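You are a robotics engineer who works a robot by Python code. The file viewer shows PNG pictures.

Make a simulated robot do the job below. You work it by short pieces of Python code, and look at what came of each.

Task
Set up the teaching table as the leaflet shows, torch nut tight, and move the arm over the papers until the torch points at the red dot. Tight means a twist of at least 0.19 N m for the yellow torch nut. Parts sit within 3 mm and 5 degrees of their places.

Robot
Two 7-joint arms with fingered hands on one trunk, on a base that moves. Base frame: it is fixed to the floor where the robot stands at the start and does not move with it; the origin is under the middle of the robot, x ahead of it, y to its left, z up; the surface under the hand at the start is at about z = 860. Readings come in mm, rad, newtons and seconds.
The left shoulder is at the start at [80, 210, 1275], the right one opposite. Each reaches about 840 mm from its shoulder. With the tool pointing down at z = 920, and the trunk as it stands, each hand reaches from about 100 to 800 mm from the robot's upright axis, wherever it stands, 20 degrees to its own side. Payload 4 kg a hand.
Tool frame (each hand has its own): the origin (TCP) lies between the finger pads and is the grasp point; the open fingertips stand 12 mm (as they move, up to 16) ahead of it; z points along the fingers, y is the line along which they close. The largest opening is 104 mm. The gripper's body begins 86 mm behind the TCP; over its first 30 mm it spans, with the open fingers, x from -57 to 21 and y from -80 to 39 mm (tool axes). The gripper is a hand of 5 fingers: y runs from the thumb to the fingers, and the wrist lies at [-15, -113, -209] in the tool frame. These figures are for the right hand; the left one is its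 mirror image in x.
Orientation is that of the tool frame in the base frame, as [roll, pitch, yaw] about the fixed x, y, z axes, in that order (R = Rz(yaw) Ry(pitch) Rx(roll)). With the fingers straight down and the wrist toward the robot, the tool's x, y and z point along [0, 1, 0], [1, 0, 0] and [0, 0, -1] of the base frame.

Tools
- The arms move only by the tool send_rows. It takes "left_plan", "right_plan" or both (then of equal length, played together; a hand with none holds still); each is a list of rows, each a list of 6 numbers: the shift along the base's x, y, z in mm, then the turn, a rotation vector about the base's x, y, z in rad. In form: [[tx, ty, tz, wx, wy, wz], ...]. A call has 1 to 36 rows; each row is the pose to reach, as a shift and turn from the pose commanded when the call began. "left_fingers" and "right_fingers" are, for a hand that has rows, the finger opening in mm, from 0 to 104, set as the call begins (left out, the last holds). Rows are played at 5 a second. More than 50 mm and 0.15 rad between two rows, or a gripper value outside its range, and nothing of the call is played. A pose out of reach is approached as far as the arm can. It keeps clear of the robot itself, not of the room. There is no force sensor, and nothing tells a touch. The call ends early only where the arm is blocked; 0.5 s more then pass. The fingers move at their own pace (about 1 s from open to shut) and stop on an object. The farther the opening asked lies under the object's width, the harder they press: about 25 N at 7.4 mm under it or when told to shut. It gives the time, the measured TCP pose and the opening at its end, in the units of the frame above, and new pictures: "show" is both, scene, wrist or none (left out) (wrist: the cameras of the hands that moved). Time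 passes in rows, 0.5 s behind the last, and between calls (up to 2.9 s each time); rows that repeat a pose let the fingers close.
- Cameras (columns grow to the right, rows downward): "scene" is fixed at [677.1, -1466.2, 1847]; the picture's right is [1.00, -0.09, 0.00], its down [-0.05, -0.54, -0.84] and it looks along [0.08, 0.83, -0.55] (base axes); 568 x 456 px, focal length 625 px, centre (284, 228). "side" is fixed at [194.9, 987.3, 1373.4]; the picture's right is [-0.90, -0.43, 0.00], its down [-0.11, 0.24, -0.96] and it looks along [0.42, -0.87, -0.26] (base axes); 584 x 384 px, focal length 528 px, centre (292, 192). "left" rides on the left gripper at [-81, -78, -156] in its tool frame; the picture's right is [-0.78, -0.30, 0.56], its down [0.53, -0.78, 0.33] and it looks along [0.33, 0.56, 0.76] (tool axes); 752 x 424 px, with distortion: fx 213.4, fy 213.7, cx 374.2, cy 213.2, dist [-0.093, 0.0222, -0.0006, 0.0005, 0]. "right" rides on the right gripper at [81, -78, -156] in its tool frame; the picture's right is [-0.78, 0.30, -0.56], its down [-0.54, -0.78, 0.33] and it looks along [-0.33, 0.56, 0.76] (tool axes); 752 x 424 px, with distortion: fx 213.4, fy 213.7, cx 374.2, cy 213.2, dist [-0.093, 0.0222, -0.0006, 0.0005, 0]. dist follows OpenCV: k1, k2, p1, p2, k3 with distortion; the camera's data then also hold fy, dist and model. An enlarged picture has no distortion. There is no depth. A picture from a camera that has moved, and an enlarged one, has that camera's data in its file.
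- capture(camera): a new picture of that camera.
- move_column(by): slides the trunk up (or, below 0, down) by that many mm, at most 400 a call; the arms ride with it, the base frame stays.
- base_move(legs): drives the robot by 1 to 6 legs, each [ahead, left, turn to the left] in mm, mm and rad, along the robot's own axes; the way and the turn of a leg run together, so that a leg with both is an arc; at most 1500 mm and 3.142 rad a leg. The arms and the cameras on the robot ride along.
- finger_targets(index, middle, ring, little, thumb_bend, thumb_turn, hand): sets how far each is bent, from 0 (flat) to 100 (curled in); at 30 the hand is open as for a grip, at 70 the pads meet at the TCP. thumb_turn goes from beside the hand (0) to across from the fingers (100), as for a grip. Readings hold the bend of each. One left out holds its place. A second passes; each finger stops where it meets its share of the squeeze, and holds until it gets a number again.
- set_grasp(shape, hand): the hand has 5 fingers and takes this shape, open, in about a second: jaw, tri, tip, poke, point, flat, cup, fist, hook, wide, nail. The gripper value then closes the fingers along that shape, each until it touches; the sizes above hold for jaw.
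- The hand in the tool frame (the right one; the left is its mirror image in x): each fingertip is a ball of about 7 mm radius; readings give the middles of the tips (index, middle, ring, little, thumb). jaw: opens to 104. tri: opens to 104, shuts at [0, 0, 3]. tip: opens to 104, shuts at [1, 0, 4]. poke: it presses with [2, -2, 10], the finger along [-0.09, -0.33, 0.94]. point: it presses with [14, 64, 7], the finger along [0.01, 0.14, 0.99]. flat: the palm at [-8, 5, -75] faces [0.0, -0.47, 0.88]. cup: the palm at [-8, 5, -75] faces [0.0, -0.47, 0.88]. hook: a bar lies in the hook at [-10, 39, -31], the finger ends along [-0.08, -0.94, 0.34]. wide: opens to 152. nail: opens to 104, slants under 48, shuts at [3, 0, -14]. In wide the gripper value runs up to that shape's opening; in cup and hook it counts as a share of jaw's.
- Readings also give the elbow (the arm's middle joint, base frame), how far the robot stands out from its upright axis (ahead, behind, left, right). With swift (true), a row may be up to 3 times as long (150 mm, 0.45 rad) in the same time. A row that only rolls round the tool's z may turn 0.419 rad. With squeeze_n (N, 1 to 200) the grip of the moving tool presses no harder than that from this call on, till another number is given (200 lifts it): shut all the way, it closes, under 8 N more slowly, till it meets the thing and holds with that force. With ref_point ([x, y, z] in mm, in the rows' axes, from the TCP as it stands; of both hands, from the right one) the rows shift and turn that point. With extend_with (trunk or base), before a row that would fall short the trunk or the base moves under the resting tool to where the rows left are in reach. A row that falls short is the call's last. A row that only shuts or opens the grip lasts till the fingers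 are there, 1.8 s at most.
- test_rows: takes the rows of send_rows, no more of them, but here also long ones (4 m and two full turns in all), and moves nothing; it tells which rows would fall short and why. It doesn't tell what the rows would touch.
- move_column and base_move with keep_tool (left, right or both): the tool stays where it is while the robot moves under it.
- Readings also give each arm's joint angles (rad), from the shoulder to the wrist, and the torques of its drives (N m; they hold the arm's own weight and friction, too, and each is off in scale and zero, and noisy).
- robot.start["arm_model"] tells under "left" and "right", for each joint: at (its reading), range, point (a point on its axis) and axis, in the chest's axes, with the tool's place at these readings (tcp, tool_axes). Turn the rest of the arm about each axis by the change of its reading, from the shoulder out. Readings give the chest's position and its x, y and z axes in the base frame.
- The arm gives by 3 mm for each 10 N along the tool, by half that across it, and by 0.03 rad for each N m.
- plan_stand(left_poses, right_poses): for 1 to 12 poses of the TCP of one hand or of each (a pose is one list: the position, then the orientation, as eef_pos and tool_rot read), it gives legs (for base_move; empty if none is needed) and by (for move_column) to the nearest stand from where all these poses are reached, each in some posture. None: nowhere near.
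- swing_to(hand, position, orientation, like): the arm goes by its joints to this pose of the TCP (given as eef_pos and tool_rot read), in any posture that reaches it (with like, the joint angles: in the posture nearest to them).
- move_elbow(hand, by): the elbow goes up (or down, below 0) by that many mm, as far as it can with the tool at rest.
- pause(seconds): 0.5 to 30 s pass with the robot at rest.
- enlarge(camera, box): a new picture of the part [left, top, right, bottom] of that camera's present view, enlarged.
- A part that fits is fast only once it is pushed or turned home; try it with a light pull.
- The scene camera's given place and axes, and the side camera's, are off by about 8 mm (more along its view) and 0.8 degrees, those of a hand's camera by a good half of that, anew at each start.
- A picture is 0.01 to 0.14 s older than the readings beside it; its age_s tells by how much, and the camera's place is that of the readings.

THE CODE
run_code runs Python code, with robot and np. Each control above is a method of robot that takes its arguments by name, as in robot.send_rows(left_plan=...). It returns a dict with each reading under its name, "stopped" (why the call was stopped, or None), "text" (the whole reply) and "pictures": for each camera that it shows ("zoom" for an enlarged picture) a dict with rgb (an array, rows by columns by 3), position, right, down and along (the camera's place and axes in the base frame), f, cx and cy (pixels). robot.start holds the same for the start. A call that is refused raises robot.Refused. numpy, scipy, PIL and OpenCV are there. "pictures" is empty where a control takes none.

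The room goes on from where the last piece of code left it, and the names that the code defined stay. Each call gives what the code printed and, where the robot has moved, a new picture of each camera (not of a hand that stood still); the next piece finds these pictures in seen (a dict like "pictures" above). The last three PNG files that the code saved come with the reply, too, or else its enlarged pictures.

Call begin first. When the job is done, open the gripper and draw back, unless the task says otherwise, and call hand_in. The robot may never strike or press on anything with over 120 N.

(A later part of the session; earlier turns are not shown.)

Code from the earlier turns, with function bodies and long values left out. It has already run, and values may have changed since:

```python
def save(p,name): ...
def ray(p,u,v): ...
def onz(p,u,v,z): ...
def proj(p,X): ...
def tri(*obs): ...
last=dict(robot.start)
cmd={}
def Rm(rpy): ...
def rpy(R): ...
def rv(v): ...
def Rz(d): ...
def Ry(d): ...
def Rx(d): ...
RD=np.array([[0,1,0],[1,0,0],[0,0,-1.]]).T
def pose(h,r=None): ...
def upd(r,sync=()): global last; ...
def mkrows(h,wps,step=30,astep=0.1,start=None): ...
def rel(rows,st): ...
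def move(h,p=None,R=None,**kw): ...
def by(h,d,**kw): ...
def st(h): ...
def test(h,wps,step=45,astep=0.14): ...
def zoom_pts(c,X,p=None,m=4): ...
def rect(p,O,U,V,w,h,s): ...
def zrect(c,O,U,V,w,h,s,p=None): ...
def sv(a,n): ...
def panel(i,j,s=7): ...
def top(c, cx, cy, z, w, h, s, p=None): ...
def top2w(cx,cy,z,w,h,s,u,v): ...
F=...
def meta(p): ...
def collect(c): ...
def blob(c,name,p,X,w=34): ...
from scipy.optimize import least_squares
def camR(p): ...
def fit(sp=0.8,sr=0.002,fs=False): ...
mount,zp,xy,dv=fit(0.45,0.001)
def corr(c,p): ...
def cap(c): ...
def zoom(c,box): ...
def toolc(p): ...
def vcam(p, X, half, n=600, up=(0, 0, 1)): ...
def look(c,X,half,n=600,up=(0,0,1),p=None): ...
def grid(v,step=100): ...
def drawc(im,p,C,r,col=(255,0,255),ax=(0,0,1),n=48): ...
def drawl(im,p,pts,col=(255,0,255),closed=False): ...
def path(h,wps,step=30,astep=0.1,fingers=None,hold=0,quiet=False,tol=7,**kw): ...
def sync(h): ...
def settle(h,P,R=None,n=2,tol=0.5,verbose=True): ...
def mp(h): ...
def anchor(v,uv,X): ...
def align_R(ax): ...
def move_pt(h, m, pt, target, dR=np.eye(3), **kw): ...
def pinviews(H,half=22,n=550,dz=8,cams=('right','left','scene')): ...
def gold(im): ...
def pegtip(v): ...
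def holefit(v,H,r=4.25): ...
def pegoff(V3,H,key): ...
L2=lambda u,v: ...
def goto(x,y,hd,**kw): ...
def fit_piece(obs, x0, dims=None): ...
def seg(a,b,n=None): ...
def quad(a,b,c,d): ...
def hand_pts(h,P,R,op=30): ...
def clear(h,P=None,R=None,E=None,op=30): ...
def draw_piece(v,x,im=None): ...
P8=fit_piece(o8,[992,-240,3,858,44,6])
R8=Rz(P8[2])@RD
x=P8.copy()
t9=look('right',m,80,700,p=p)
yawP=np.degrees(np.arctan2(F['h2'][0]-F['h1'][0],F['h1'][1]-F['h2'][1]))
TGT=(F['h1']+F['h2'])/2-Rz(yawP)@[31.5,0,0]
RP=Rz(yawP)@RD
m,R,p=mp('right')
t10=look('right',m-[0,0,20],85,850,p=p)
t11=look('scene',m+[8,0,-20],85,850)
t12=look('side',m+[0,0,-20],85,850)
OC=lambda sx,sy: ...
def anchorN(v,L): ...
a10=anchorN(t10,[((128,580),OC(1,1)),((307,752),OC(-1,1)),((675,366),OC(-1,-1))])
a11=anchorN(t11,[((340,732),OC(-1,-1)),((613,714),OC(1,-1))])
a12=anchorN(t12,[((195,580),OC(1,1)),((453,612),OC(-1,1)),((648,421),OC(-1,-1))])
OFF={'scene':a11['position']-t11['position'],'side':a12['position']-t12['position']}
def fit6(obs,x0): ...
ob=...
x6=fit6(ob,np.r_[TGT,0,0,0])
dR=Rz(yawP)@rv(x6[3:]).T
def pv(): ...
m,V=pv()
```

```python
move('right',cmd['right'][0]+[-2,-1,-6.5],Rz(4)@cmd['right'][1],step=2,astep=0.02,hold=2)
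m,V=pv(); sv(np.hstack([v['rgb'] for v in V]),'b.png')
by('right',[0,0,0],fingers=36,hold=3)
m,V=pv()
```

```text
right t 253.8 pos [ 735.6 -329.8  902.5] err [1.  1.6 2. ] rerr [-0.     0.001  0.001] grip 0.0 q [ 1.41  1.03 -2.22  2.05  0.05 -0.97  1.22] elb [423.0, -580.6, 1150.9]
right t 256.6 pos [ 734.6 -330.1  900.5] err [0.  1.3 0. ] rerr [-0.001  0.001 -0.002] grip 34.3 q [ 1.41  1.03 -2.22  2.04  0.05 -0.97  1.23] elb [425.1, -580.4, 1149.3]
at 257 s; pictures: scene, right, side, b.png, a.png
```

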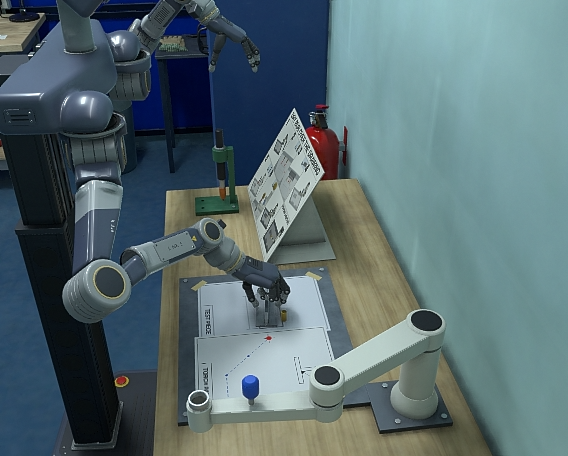

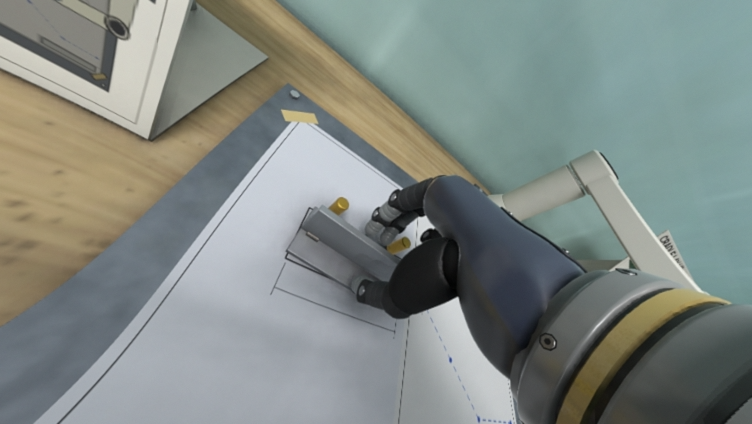

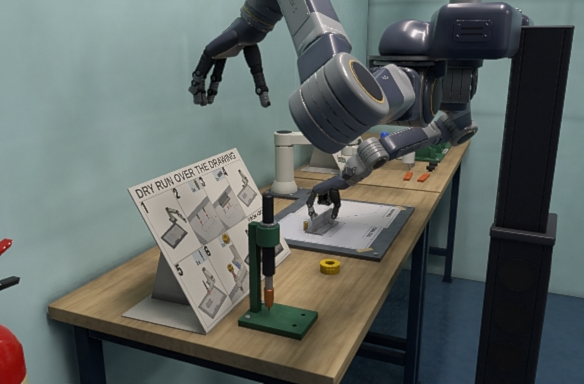

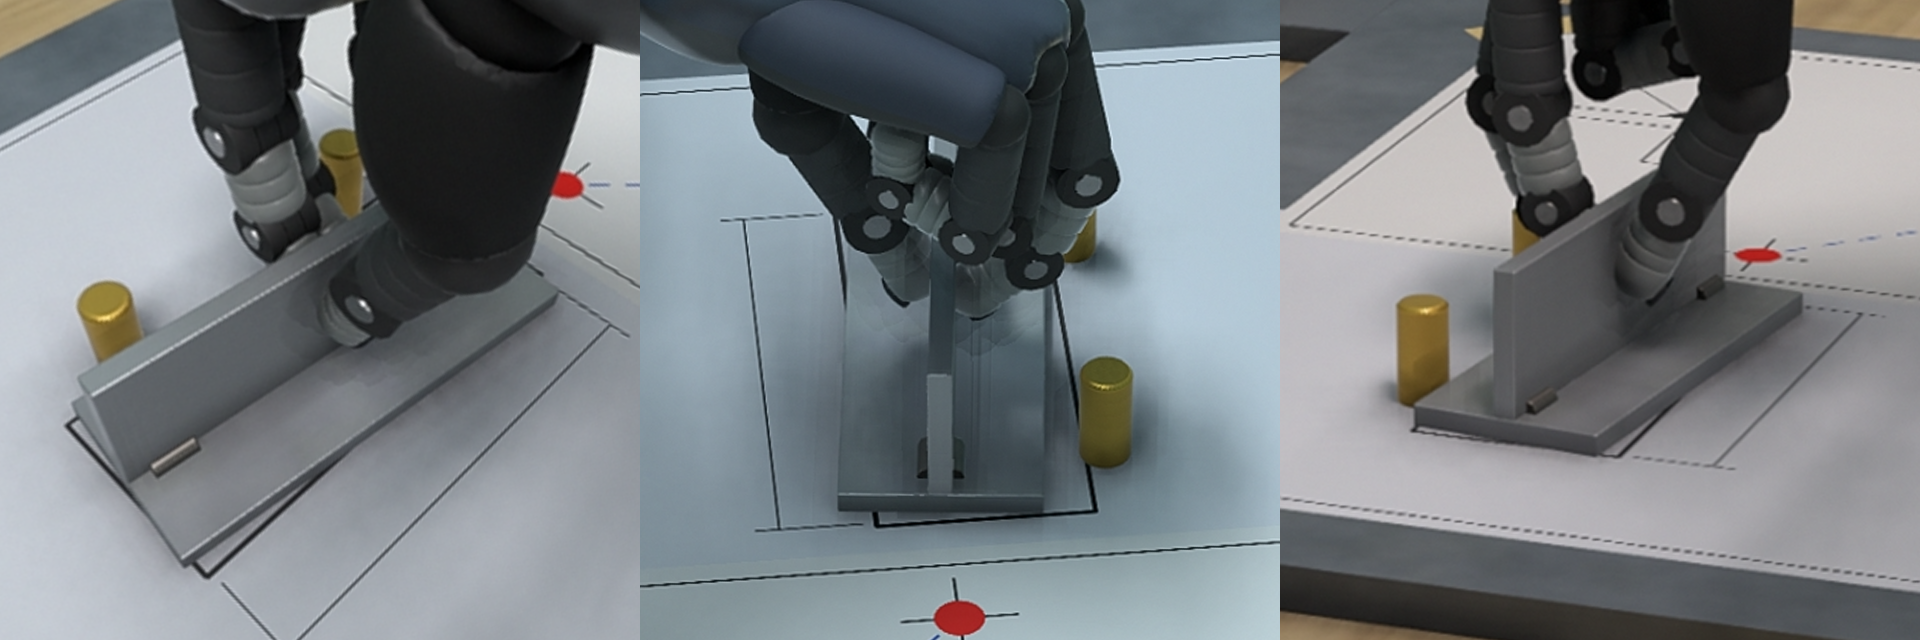

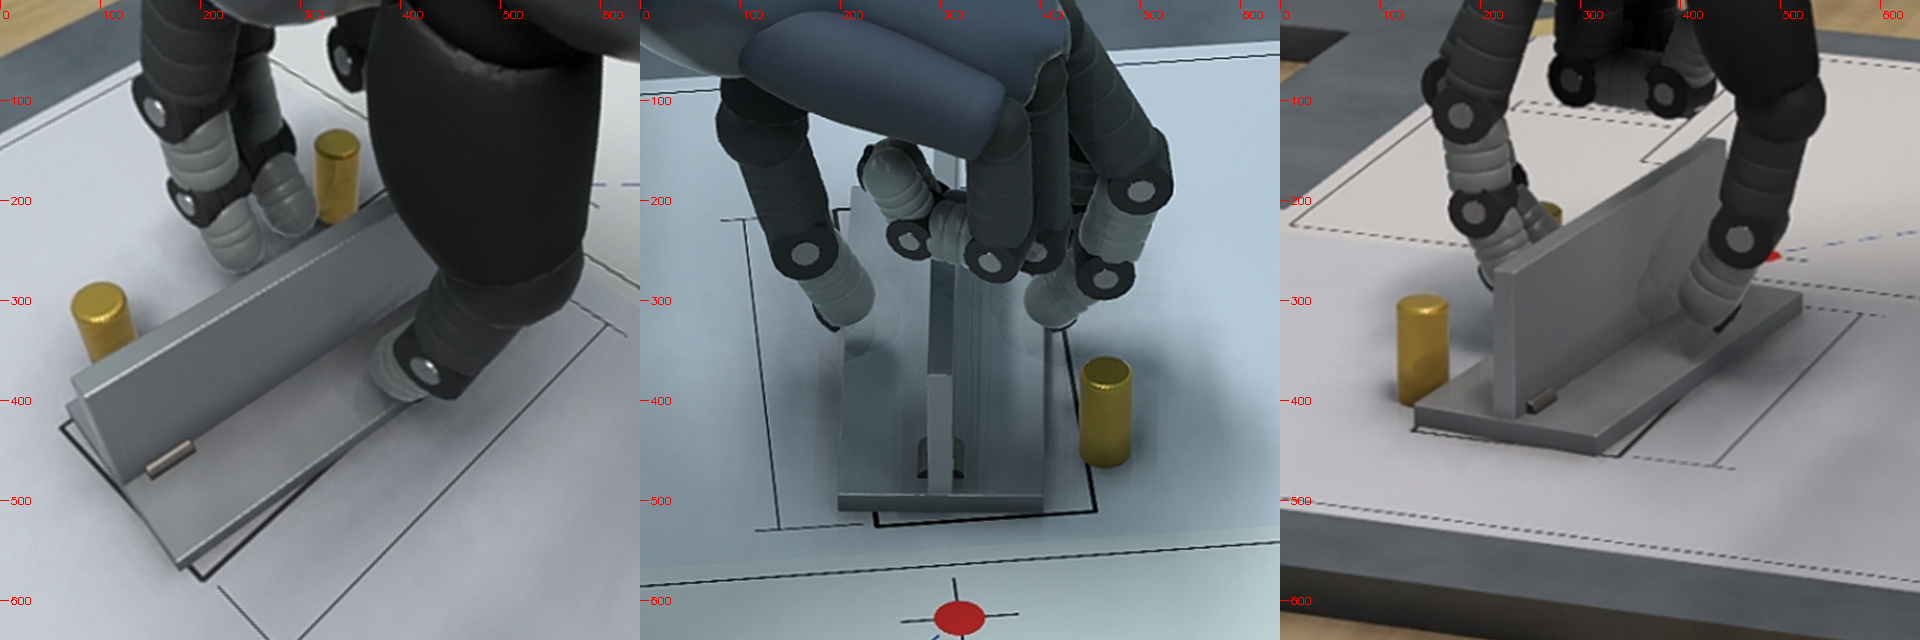

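```python
by('right',[0,0,38],step=12,quiet=True)
ex,ey=Rz(yawP)@[1,0,0],Rz(yawP)@[0,1,0]
def thumb_at(a,b,z):  # thumb tip centre at a across, b along (from the place's centre)
    t=np.array(last['right_fingertips'][4]); return np.r_[(TGT+a*ex+b*ey)[:2],z]-RP@t
by('right',[0,0,0],fingers=70,hold=2,quiet=True); print(last['right_fingertips'])
path('right',[(thumb_at(-24,-14,935),RP),(thumb_at(-24,-14,888),RP)],step=12,hold=1)
m,V=pv(); sv(np.hstack([v['rgb'] for v in V]),'b.png')
move('right',thumb_at(-10,-14,888),RP,step=2,hold=2); print(last['right_fingertips'])
m,V=pv()
```

```text
[[8.8, 41.2, 3.7], [-9.1, 42.1, 4.4], [-25.0, -6.9, -55.0], [-35.3, -7.5, -62.0], [-0.4, -43.4, 3.6]]
right t 260.8 pos [ 758.3 -340.5  890.9] err [ 0.2  0.6 -0.7] rerr [-0.     0.002 -0.003] grip 71.4 q [ 1.27  1.13 -2.1   1.92  0.36 -0.89  1.08] elb [465.2, -586.6, 1175.3]
right t 263.1 pos [ 769.9 -339.6  890.7] err [-2.2  0.8 -0.9] rerr [-0.     0.002 -0.003] grip 70.0 q [ 1.23  1.13 -2.07  1.88  0.39 -0.88  1.07] elb [470.8, -587.2, 1175.1]
[[8.8, 41.2, 3.7], [-9.1, 42.1, 4.4], [-25.0, -6.9, -55.0], [-35.3, -7.5, -62.0], [-0.4, -43.4, 3.6]]
at 263 s; pictures: scene, right, side, b.png, a.png
```

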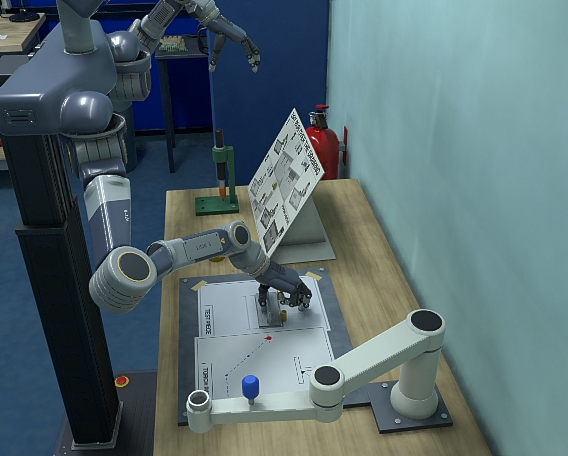

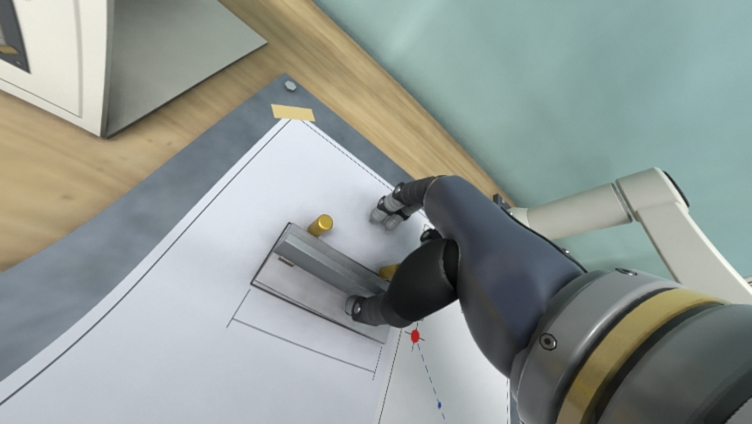

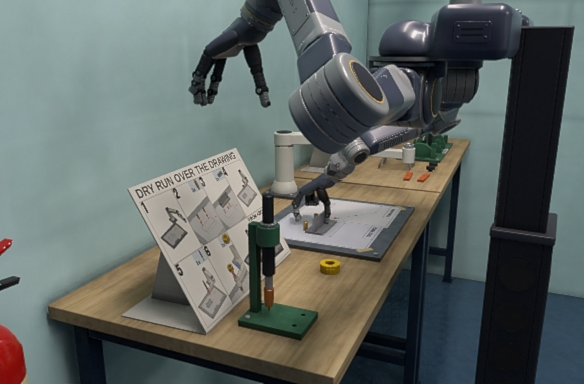

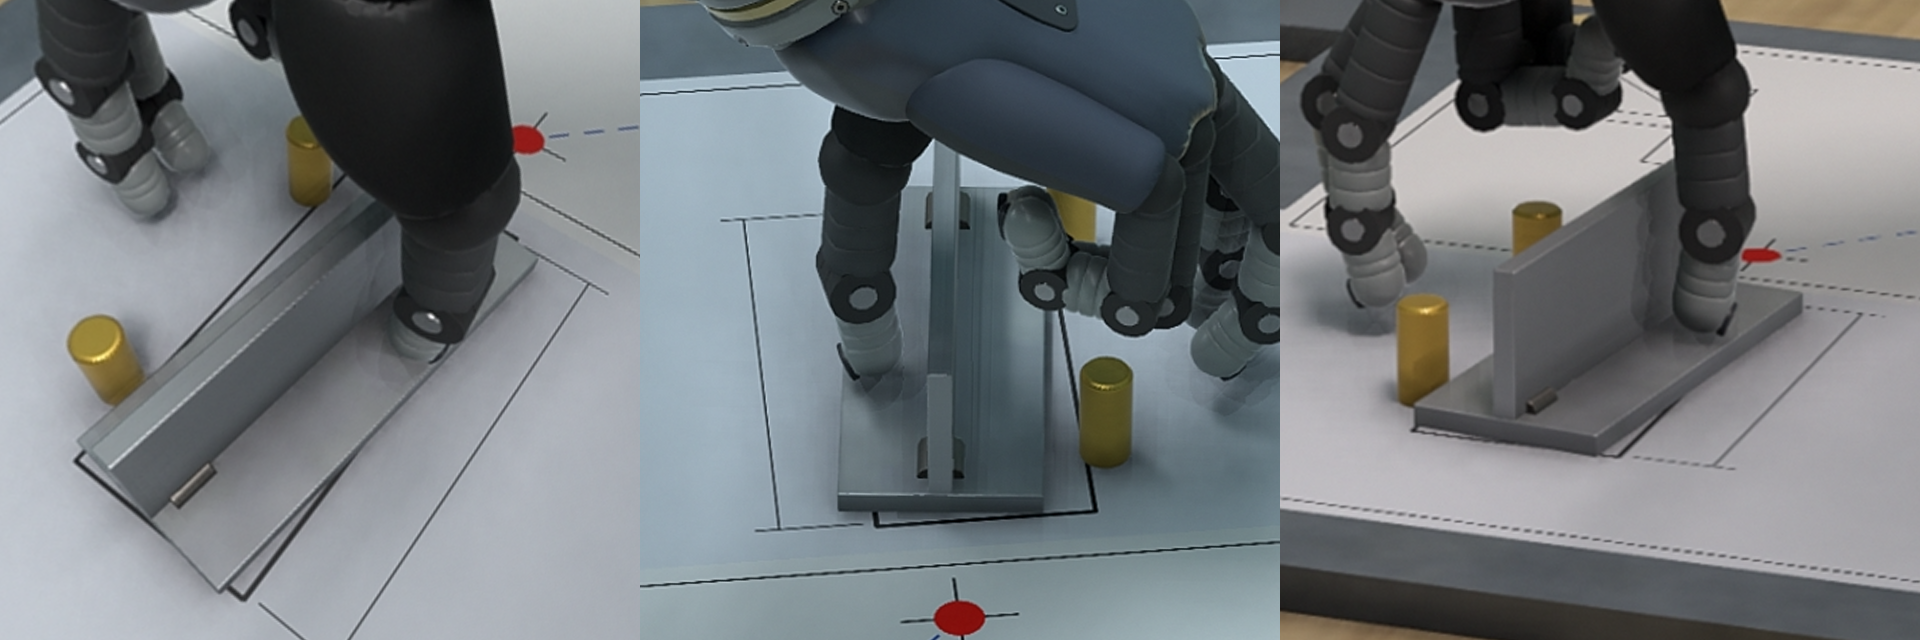

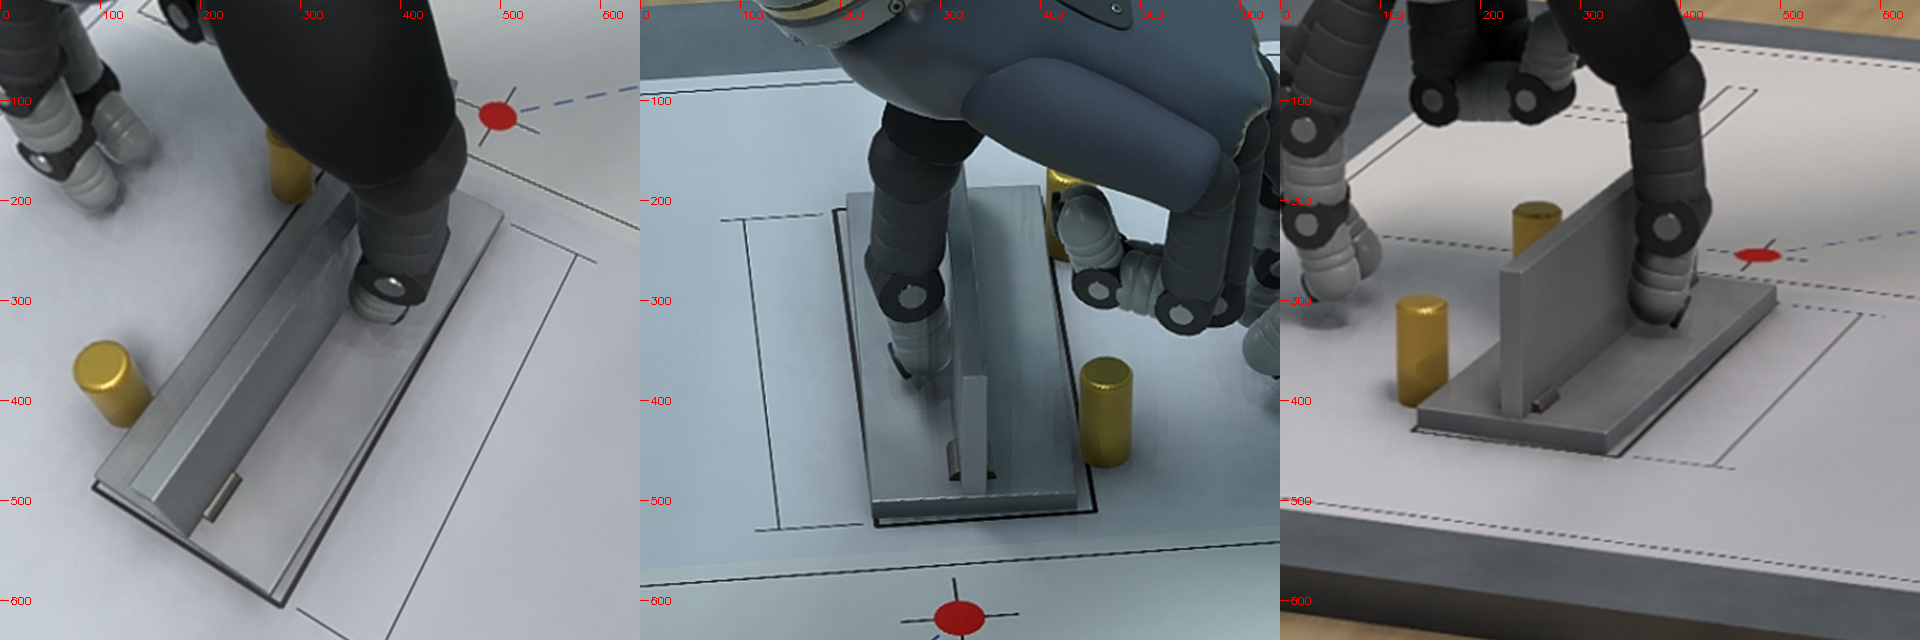

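```python
by('right',3.2*ex,step=1,hold=2)
m,V=pv(); sv(np.hstack([v['rgb'] for v in V]),'b.png')
path('right',[(cmd['right'][0]-8*ex,None),(cmd['right'][0]-8*ex+[0,0,60],None),([700,-400,990],Rz(10)@RD)],step=15,hold=1)
m,R,p=mp('right'); im,z=top('right',738,-330,zp,170,110,6,p); sv(grid(im),'c.png')
m,V=pv()
```

```text
right t 264.8 pos [ 773.7 -339.6  892.6] err [-1.6  0.7  1. ] rerr [-0.     0.002 -0.001] grip 74.3 q [ 1.22  1.13 -2.06  1.87  0.4  -0.88  1.06] elb [476.1, -584.2, 1177.9]
right t 267.6 pos [ 699.8 -398.1  989.7] err [-0.2  1.9 -0.3] rerr [-0.002  0.002 -0.001] grip 71.6 q [ 1.58  1.56 -2.03  2.2   0.82 -0.67  0.75] elb [374.6, -618.3, 1299.1]
at 268 s; pictures: scene, right, side, b.png, c.png, a.png
```

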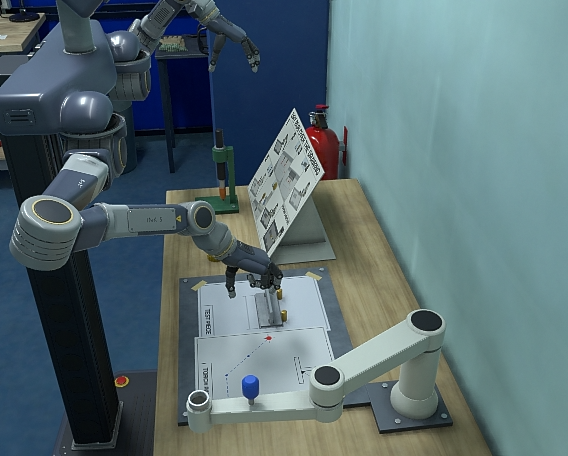

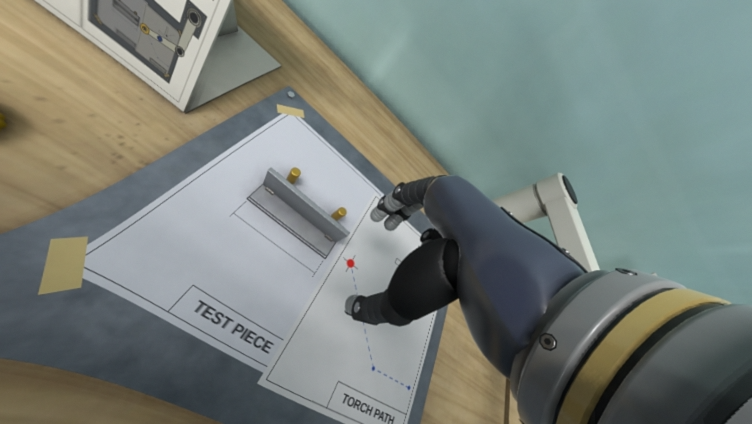

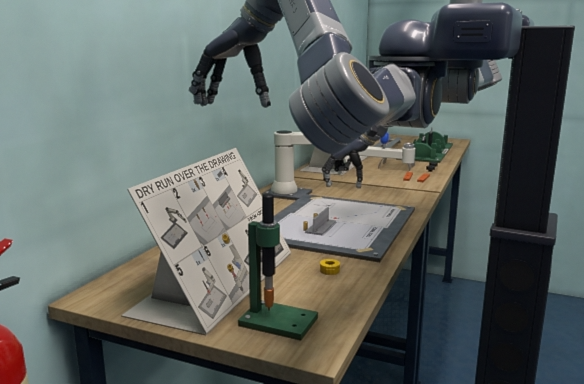

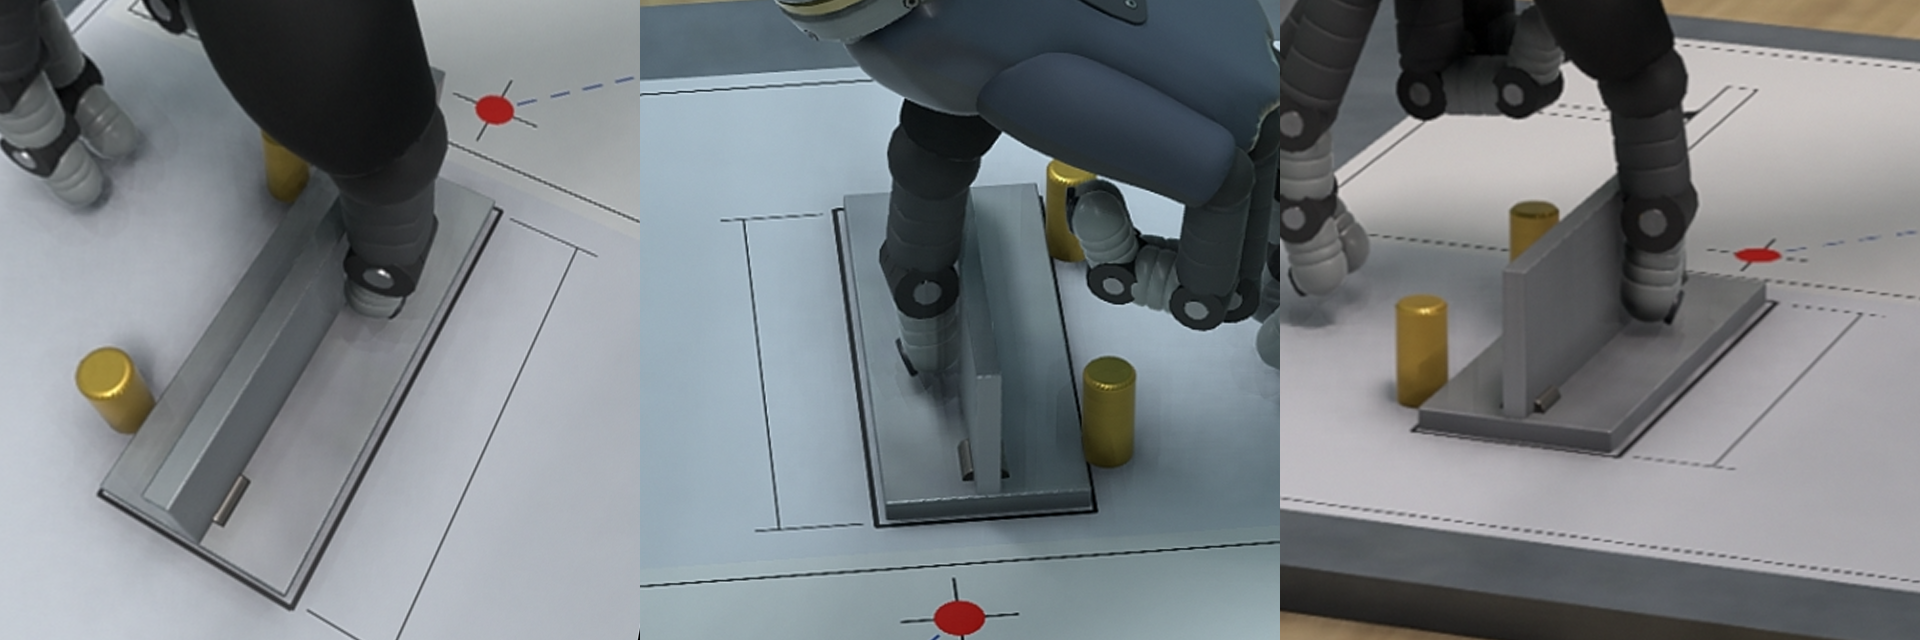

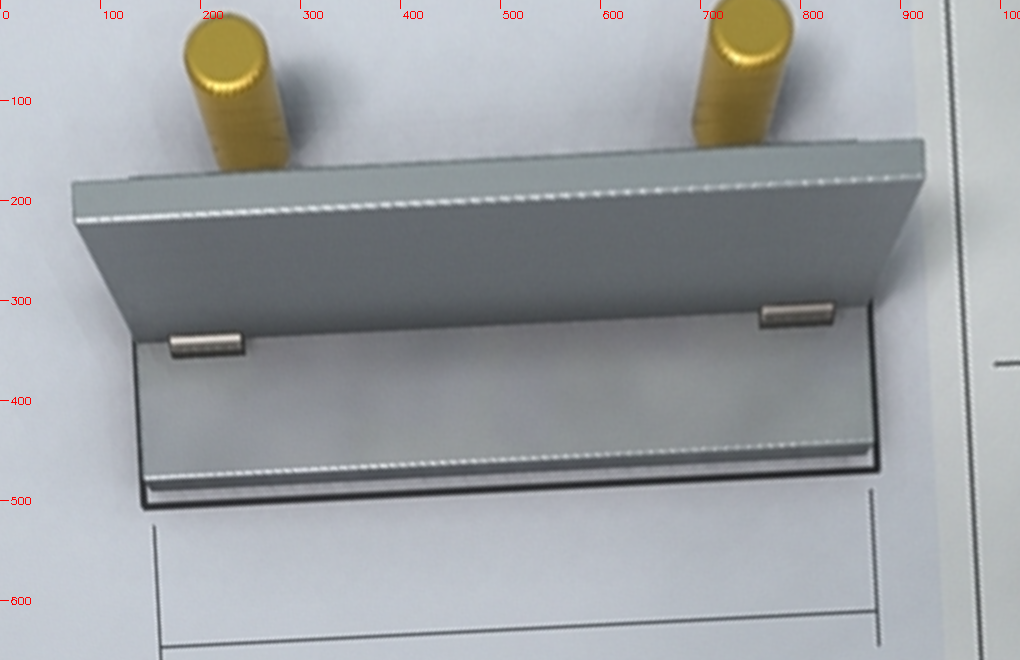

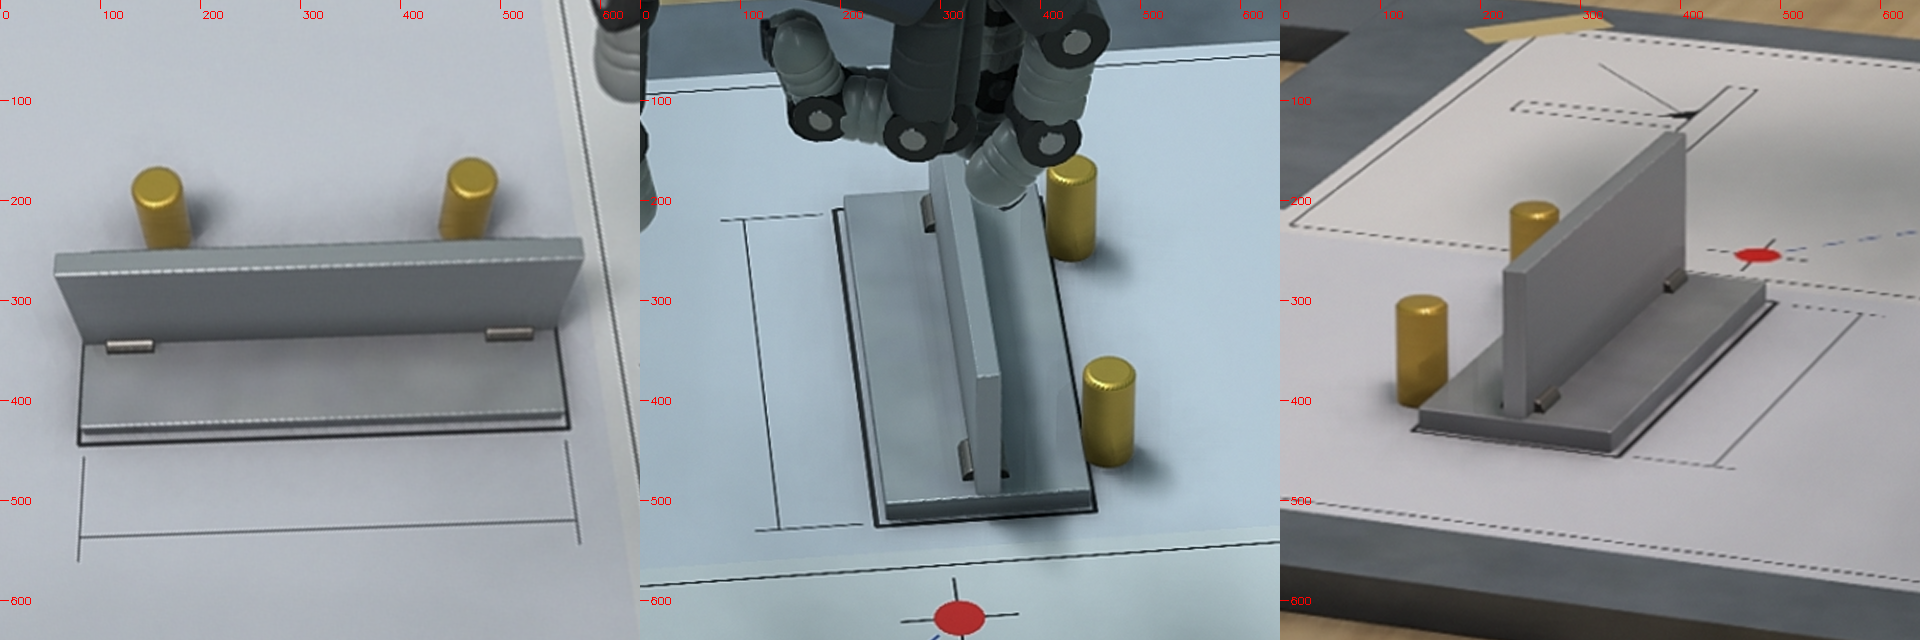

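```python
move('right',[700,-350,1230],RD)
r=goto(230,-400,0)
st('left');st('right')
r=move('right',[660,-760,1200],RD,hold=1); print(clear('right'))
m,R,p=mp('right'); K1=p
k1=look('right',[630,-758,1060],110,900,p=p); sv(grid(k1),'a.png')
k1b=look('right',[910,-700,1080],170,900,p=p); sv(grid(k1b),'b.png')
```

```text
right t 270.0 pos [ 699.5 -347.5 1231.6] err [-0.5  2.5  1.6] rerr [ 0.     0.002 -0.001] grip 71.6 q [ 1.37  1.81 -0.94  2.2   1.64 -1.52  0.91] elb [439.2, -612.0, 1356.4]
[229.6, -396.8, 0.004] [449.0, 270.0, 576.0, 568.0]
left t 272.9 pos [ 582.5  -78.9 1282.9] err [-0.6 -0.3  1.8] rerr [ 0.001  0.001 -0.   ] grip 103.7 q [ 1.53  1.68 -0.68  2.04  1.74 -1.76  0.58] elb [309.2, 114.4, 1306.6]
right t 272.9 pos [ 610.5 -628.8 1231.2] err [-1.1 -0.1  0.7] rerr [-0.001  0.001  0.001] grip 71.6 q [ 1.37  1.81 -0.94  2.2   1.64 -1.52  0.91] elb [355.5, -898.4, 1352.3]
right t 275.0 pos [ 658.3 -758.9 1200.3] err [-1.7  1.1  0.3] rerr [0.001 0.004 0.006] grip 71.6 q [ 1.54  1.55 -1.1   1.94  1.48 -1.42  0.38] elb [305.3, -905.1, 1284.3]
{'leaflet': (650, 'cam'), 'tarm': (117, 'thumb'), 'torch': (801, 'upper'), 'wall': (414, 'idx'), 'table': (351, 'thumb')}
at 275 s; pictures: scene, right, left, side, a.png, b.png
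```

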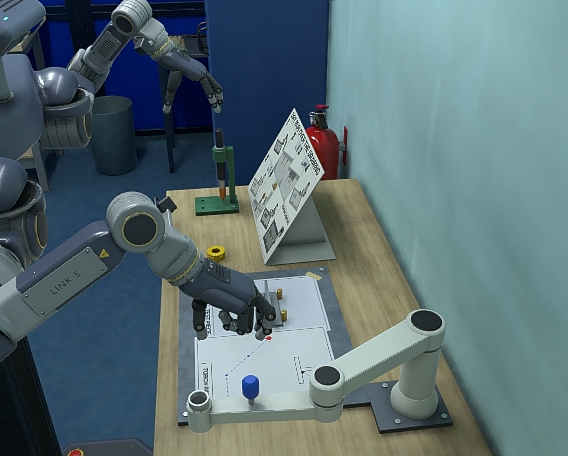

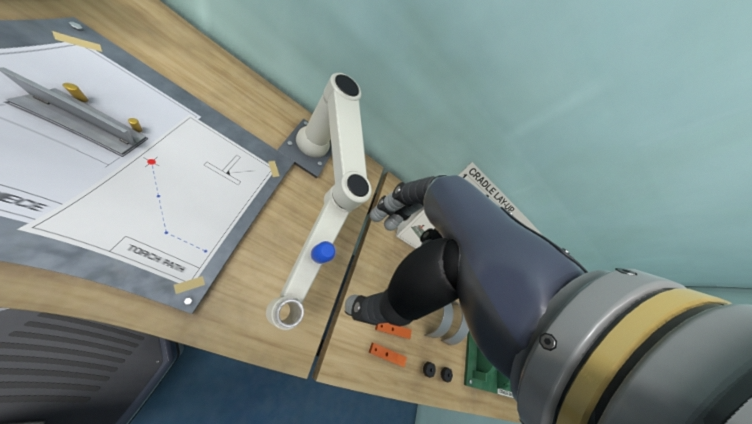

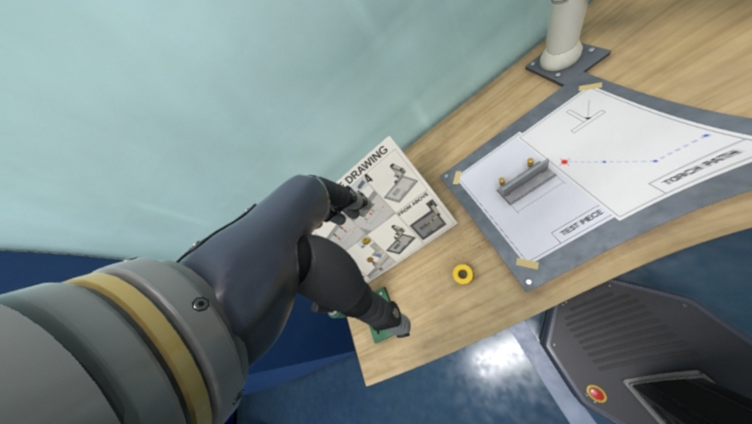

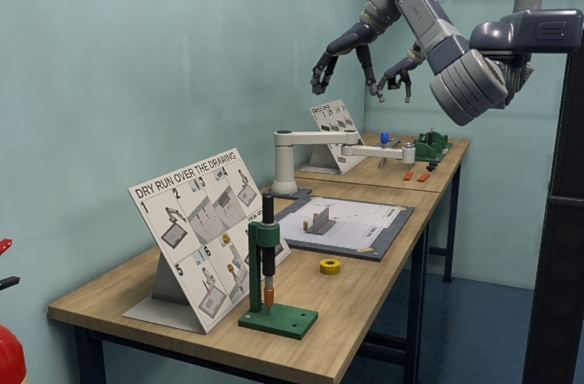

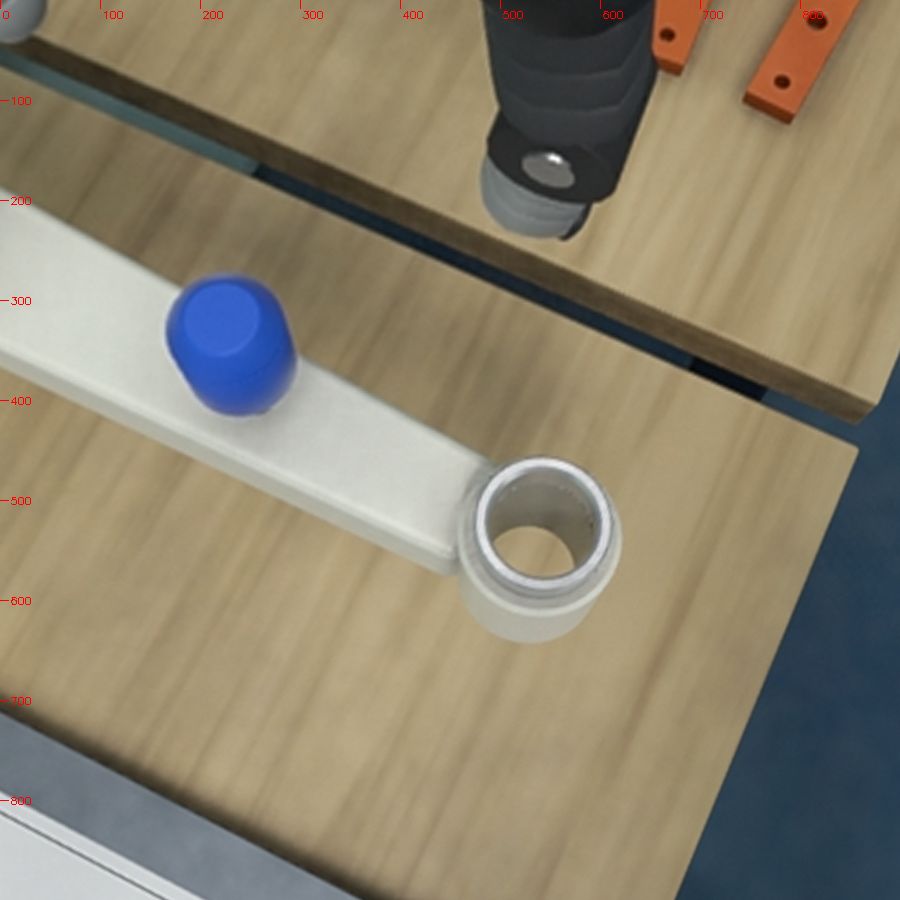

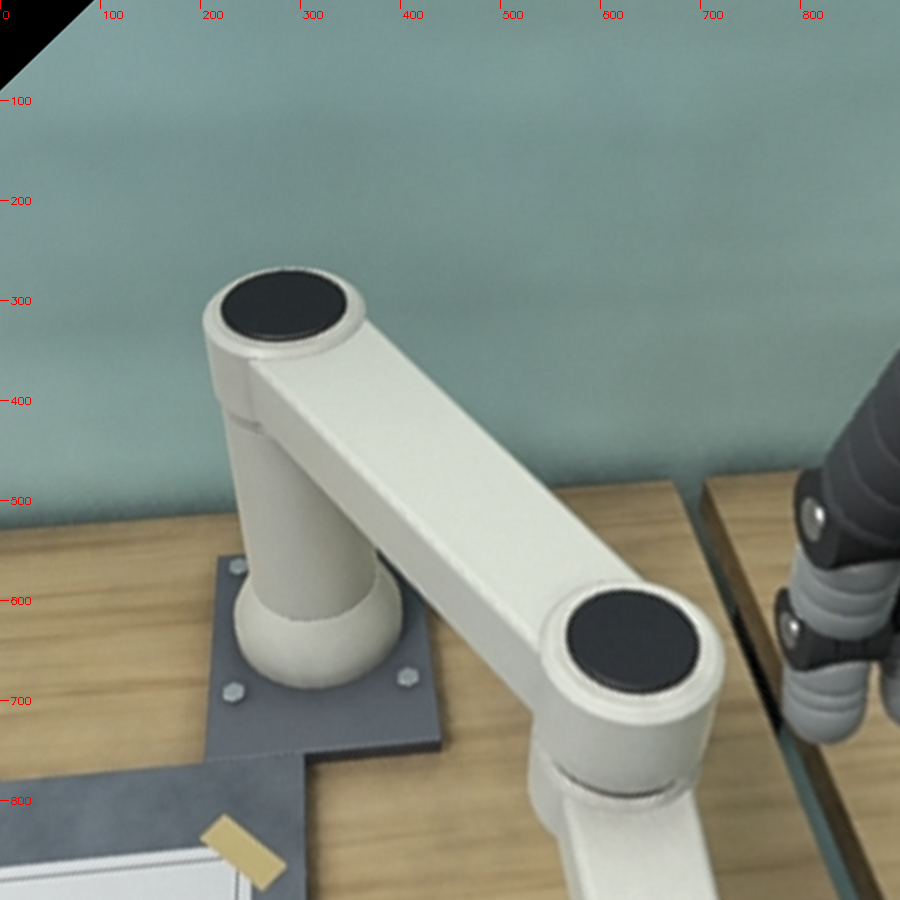

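```python
r=move('right',[620,-800,1150],Rz(55)@RD,hold=1); print(clear('right'))
m,R,p=mp('right')
k2=look('right',[630,-758,1060],110,900,p=p); sv(grid(k2),'a.png')
k2b=look('right',[910,-700,1080],170,900,p=p); sv(grid(k2b),'b.png')
k3=look('side',[690,-758,1050],170,1000); sv(grid(k3)[250:750],'c.png')
```

```text
right t 277.4 pos [ 618.8 -800.7 1151.1] err [-1.2 -0.7  1.1] rerr [ 0.008 -0.004  0.005] grip 71.6 q [ 1.56  1.32 -1.08  1.58  1.86 -1.68 -0.9 ] elb [302.1, -894.8, 1216.1]
{'leaflet': (672, 'idx'), 'tarm': (80, 'idx'), 'torch': (801, 'upper'), 'wall': (443, 'lit'), 'table': (290, 'elbow')}
at 277 s; pictures: scene, right, side, a.png, b.png, c.png
```

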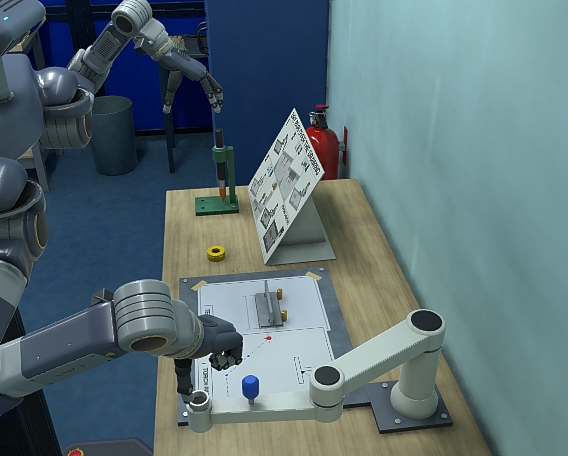

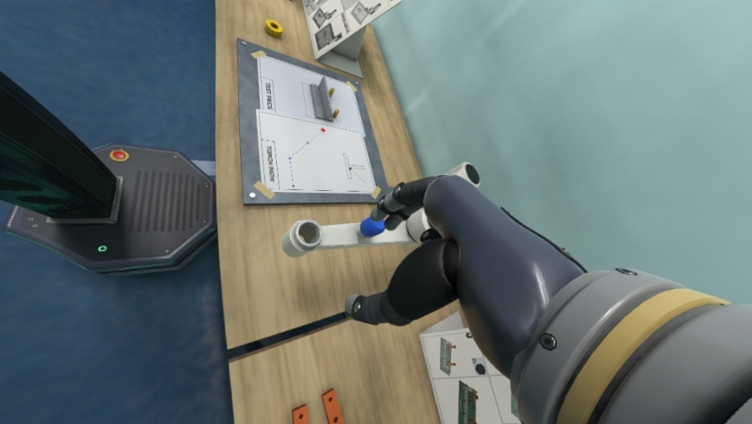

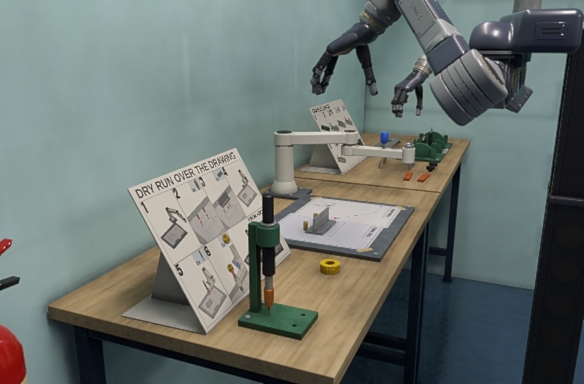

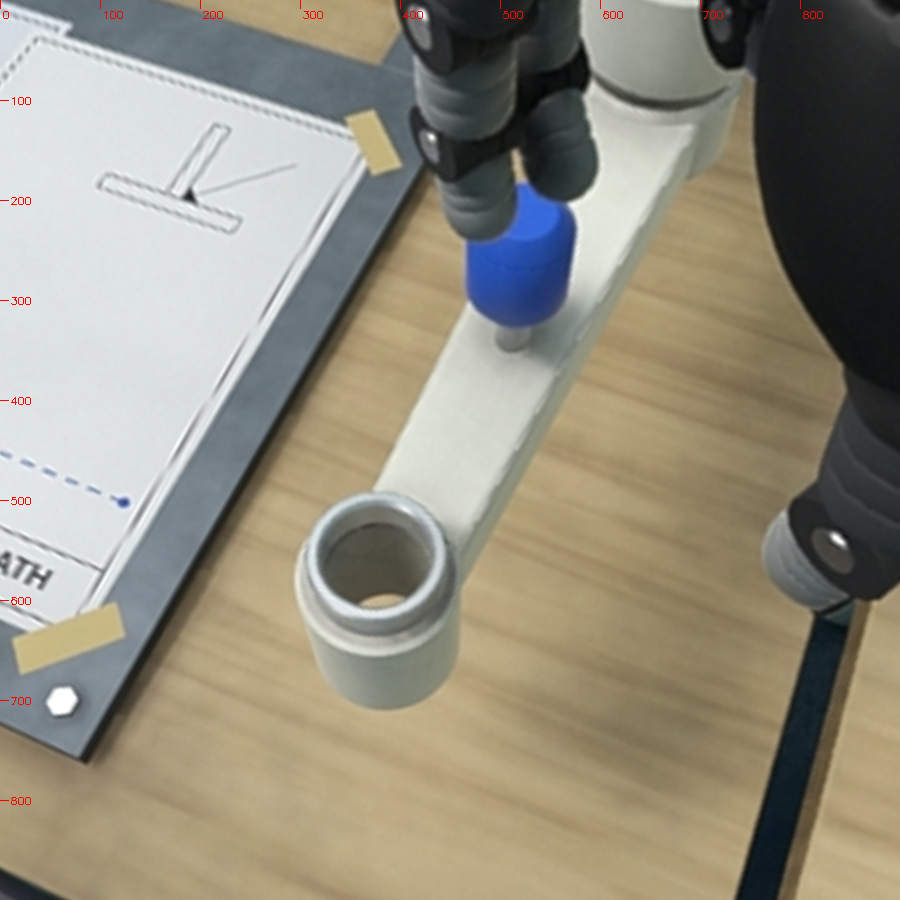

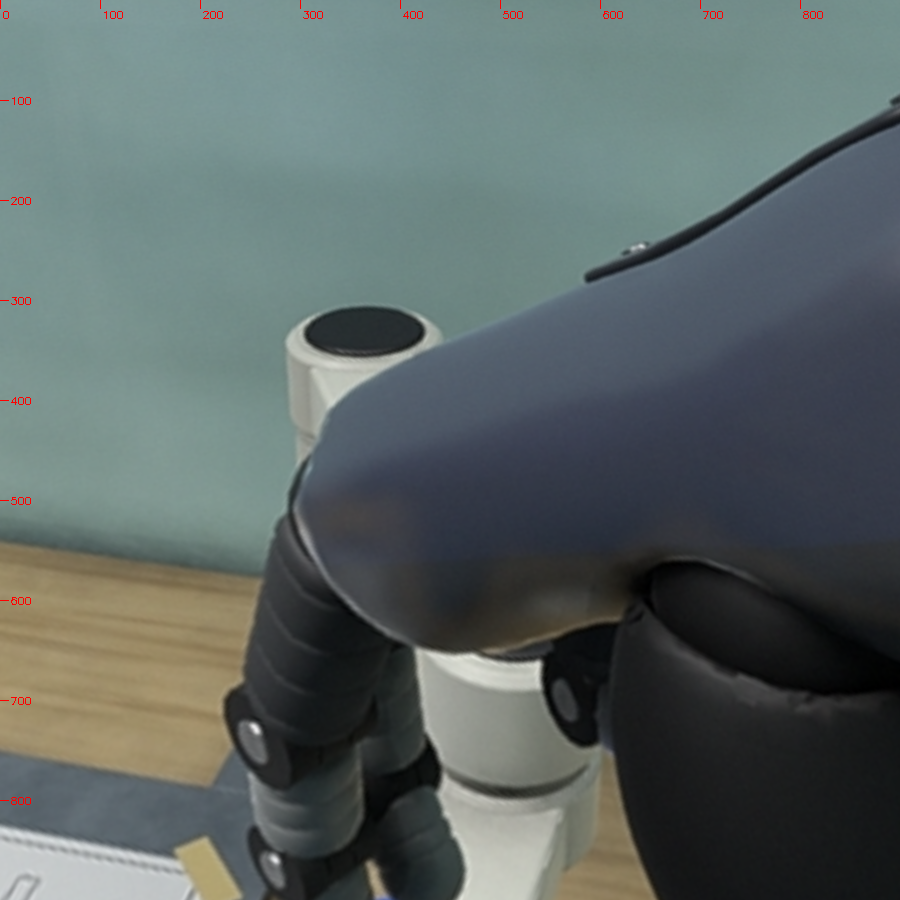

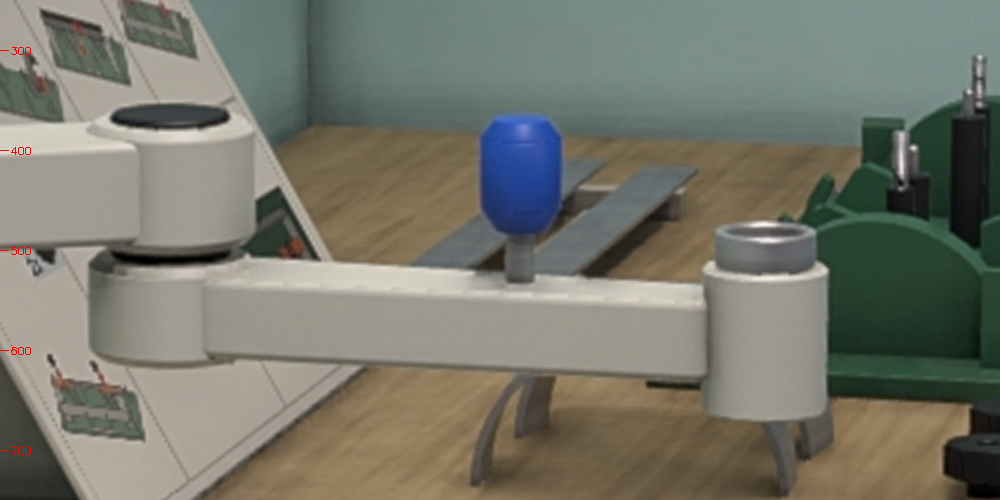

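```python
Hd,e=tri((k1,543,523),(k2,377,554)); print('holder',Hd,e)
Kn,e=tri((k1,221,318),(k2,525,211)); print('knob',Kn,e)
J1,e=tri((k1b,284,303),(k2b,365,330)); print('J1',J1,e)
J2=onz(k1b,633,639,J1[2]); print('J2',J2)
print(np.linalg.norm((J2-J1)[:2]),np.linalg.norm((Hd-J2)[:2]),np.linalg.norm((Kn-J2)[:2]),np.cross((Kn-J2)[:2],(Hd-J2)[:2])/np.linalg.norm((Hd-J2)[:2]))
print('holder outer/inner dia', 133*np.linalg.norm(Hd-k1['position'])/k1['f'],114*np.linalg.norm(Hd-k1['position'])/k1['f'],'knob dia',82*0.34)
im=k1['rgb'].copy(); drawc(im,k1,Hd,17); drawc(im,k1,Hd,13.5); drawc(im,k1,Kn-[0,0,6],14); im2=k2['rgb'].copy(); drawc(im2,k2,Hd,17); drawc(im2,k2,Hd,13.5); drawc(im2,k2,Kn-[0,0,6],14)
sv(np.hstack([im[200:750,100:700],im2[150:700,200:700]]),'a.png')
```

```text
holder [ 600.931 -753.729 1053.415] [1.0, 1.0]
knob [ 686.165 -752.474 1086.947] [1.1, 1.1]
J1 [1008.798 -632.189 1082.655] [1.6, 1.6]
J2 [ 812.108 -751.364 1082.655]
229.97734540594132 211.18993913821194 125.9483011627336 0.3000907405562905
holder outer/inner dia 32.79102415410943 28.10659213209379 knob dia 27.880000000000003
at 277 s; pictures: a.png
```

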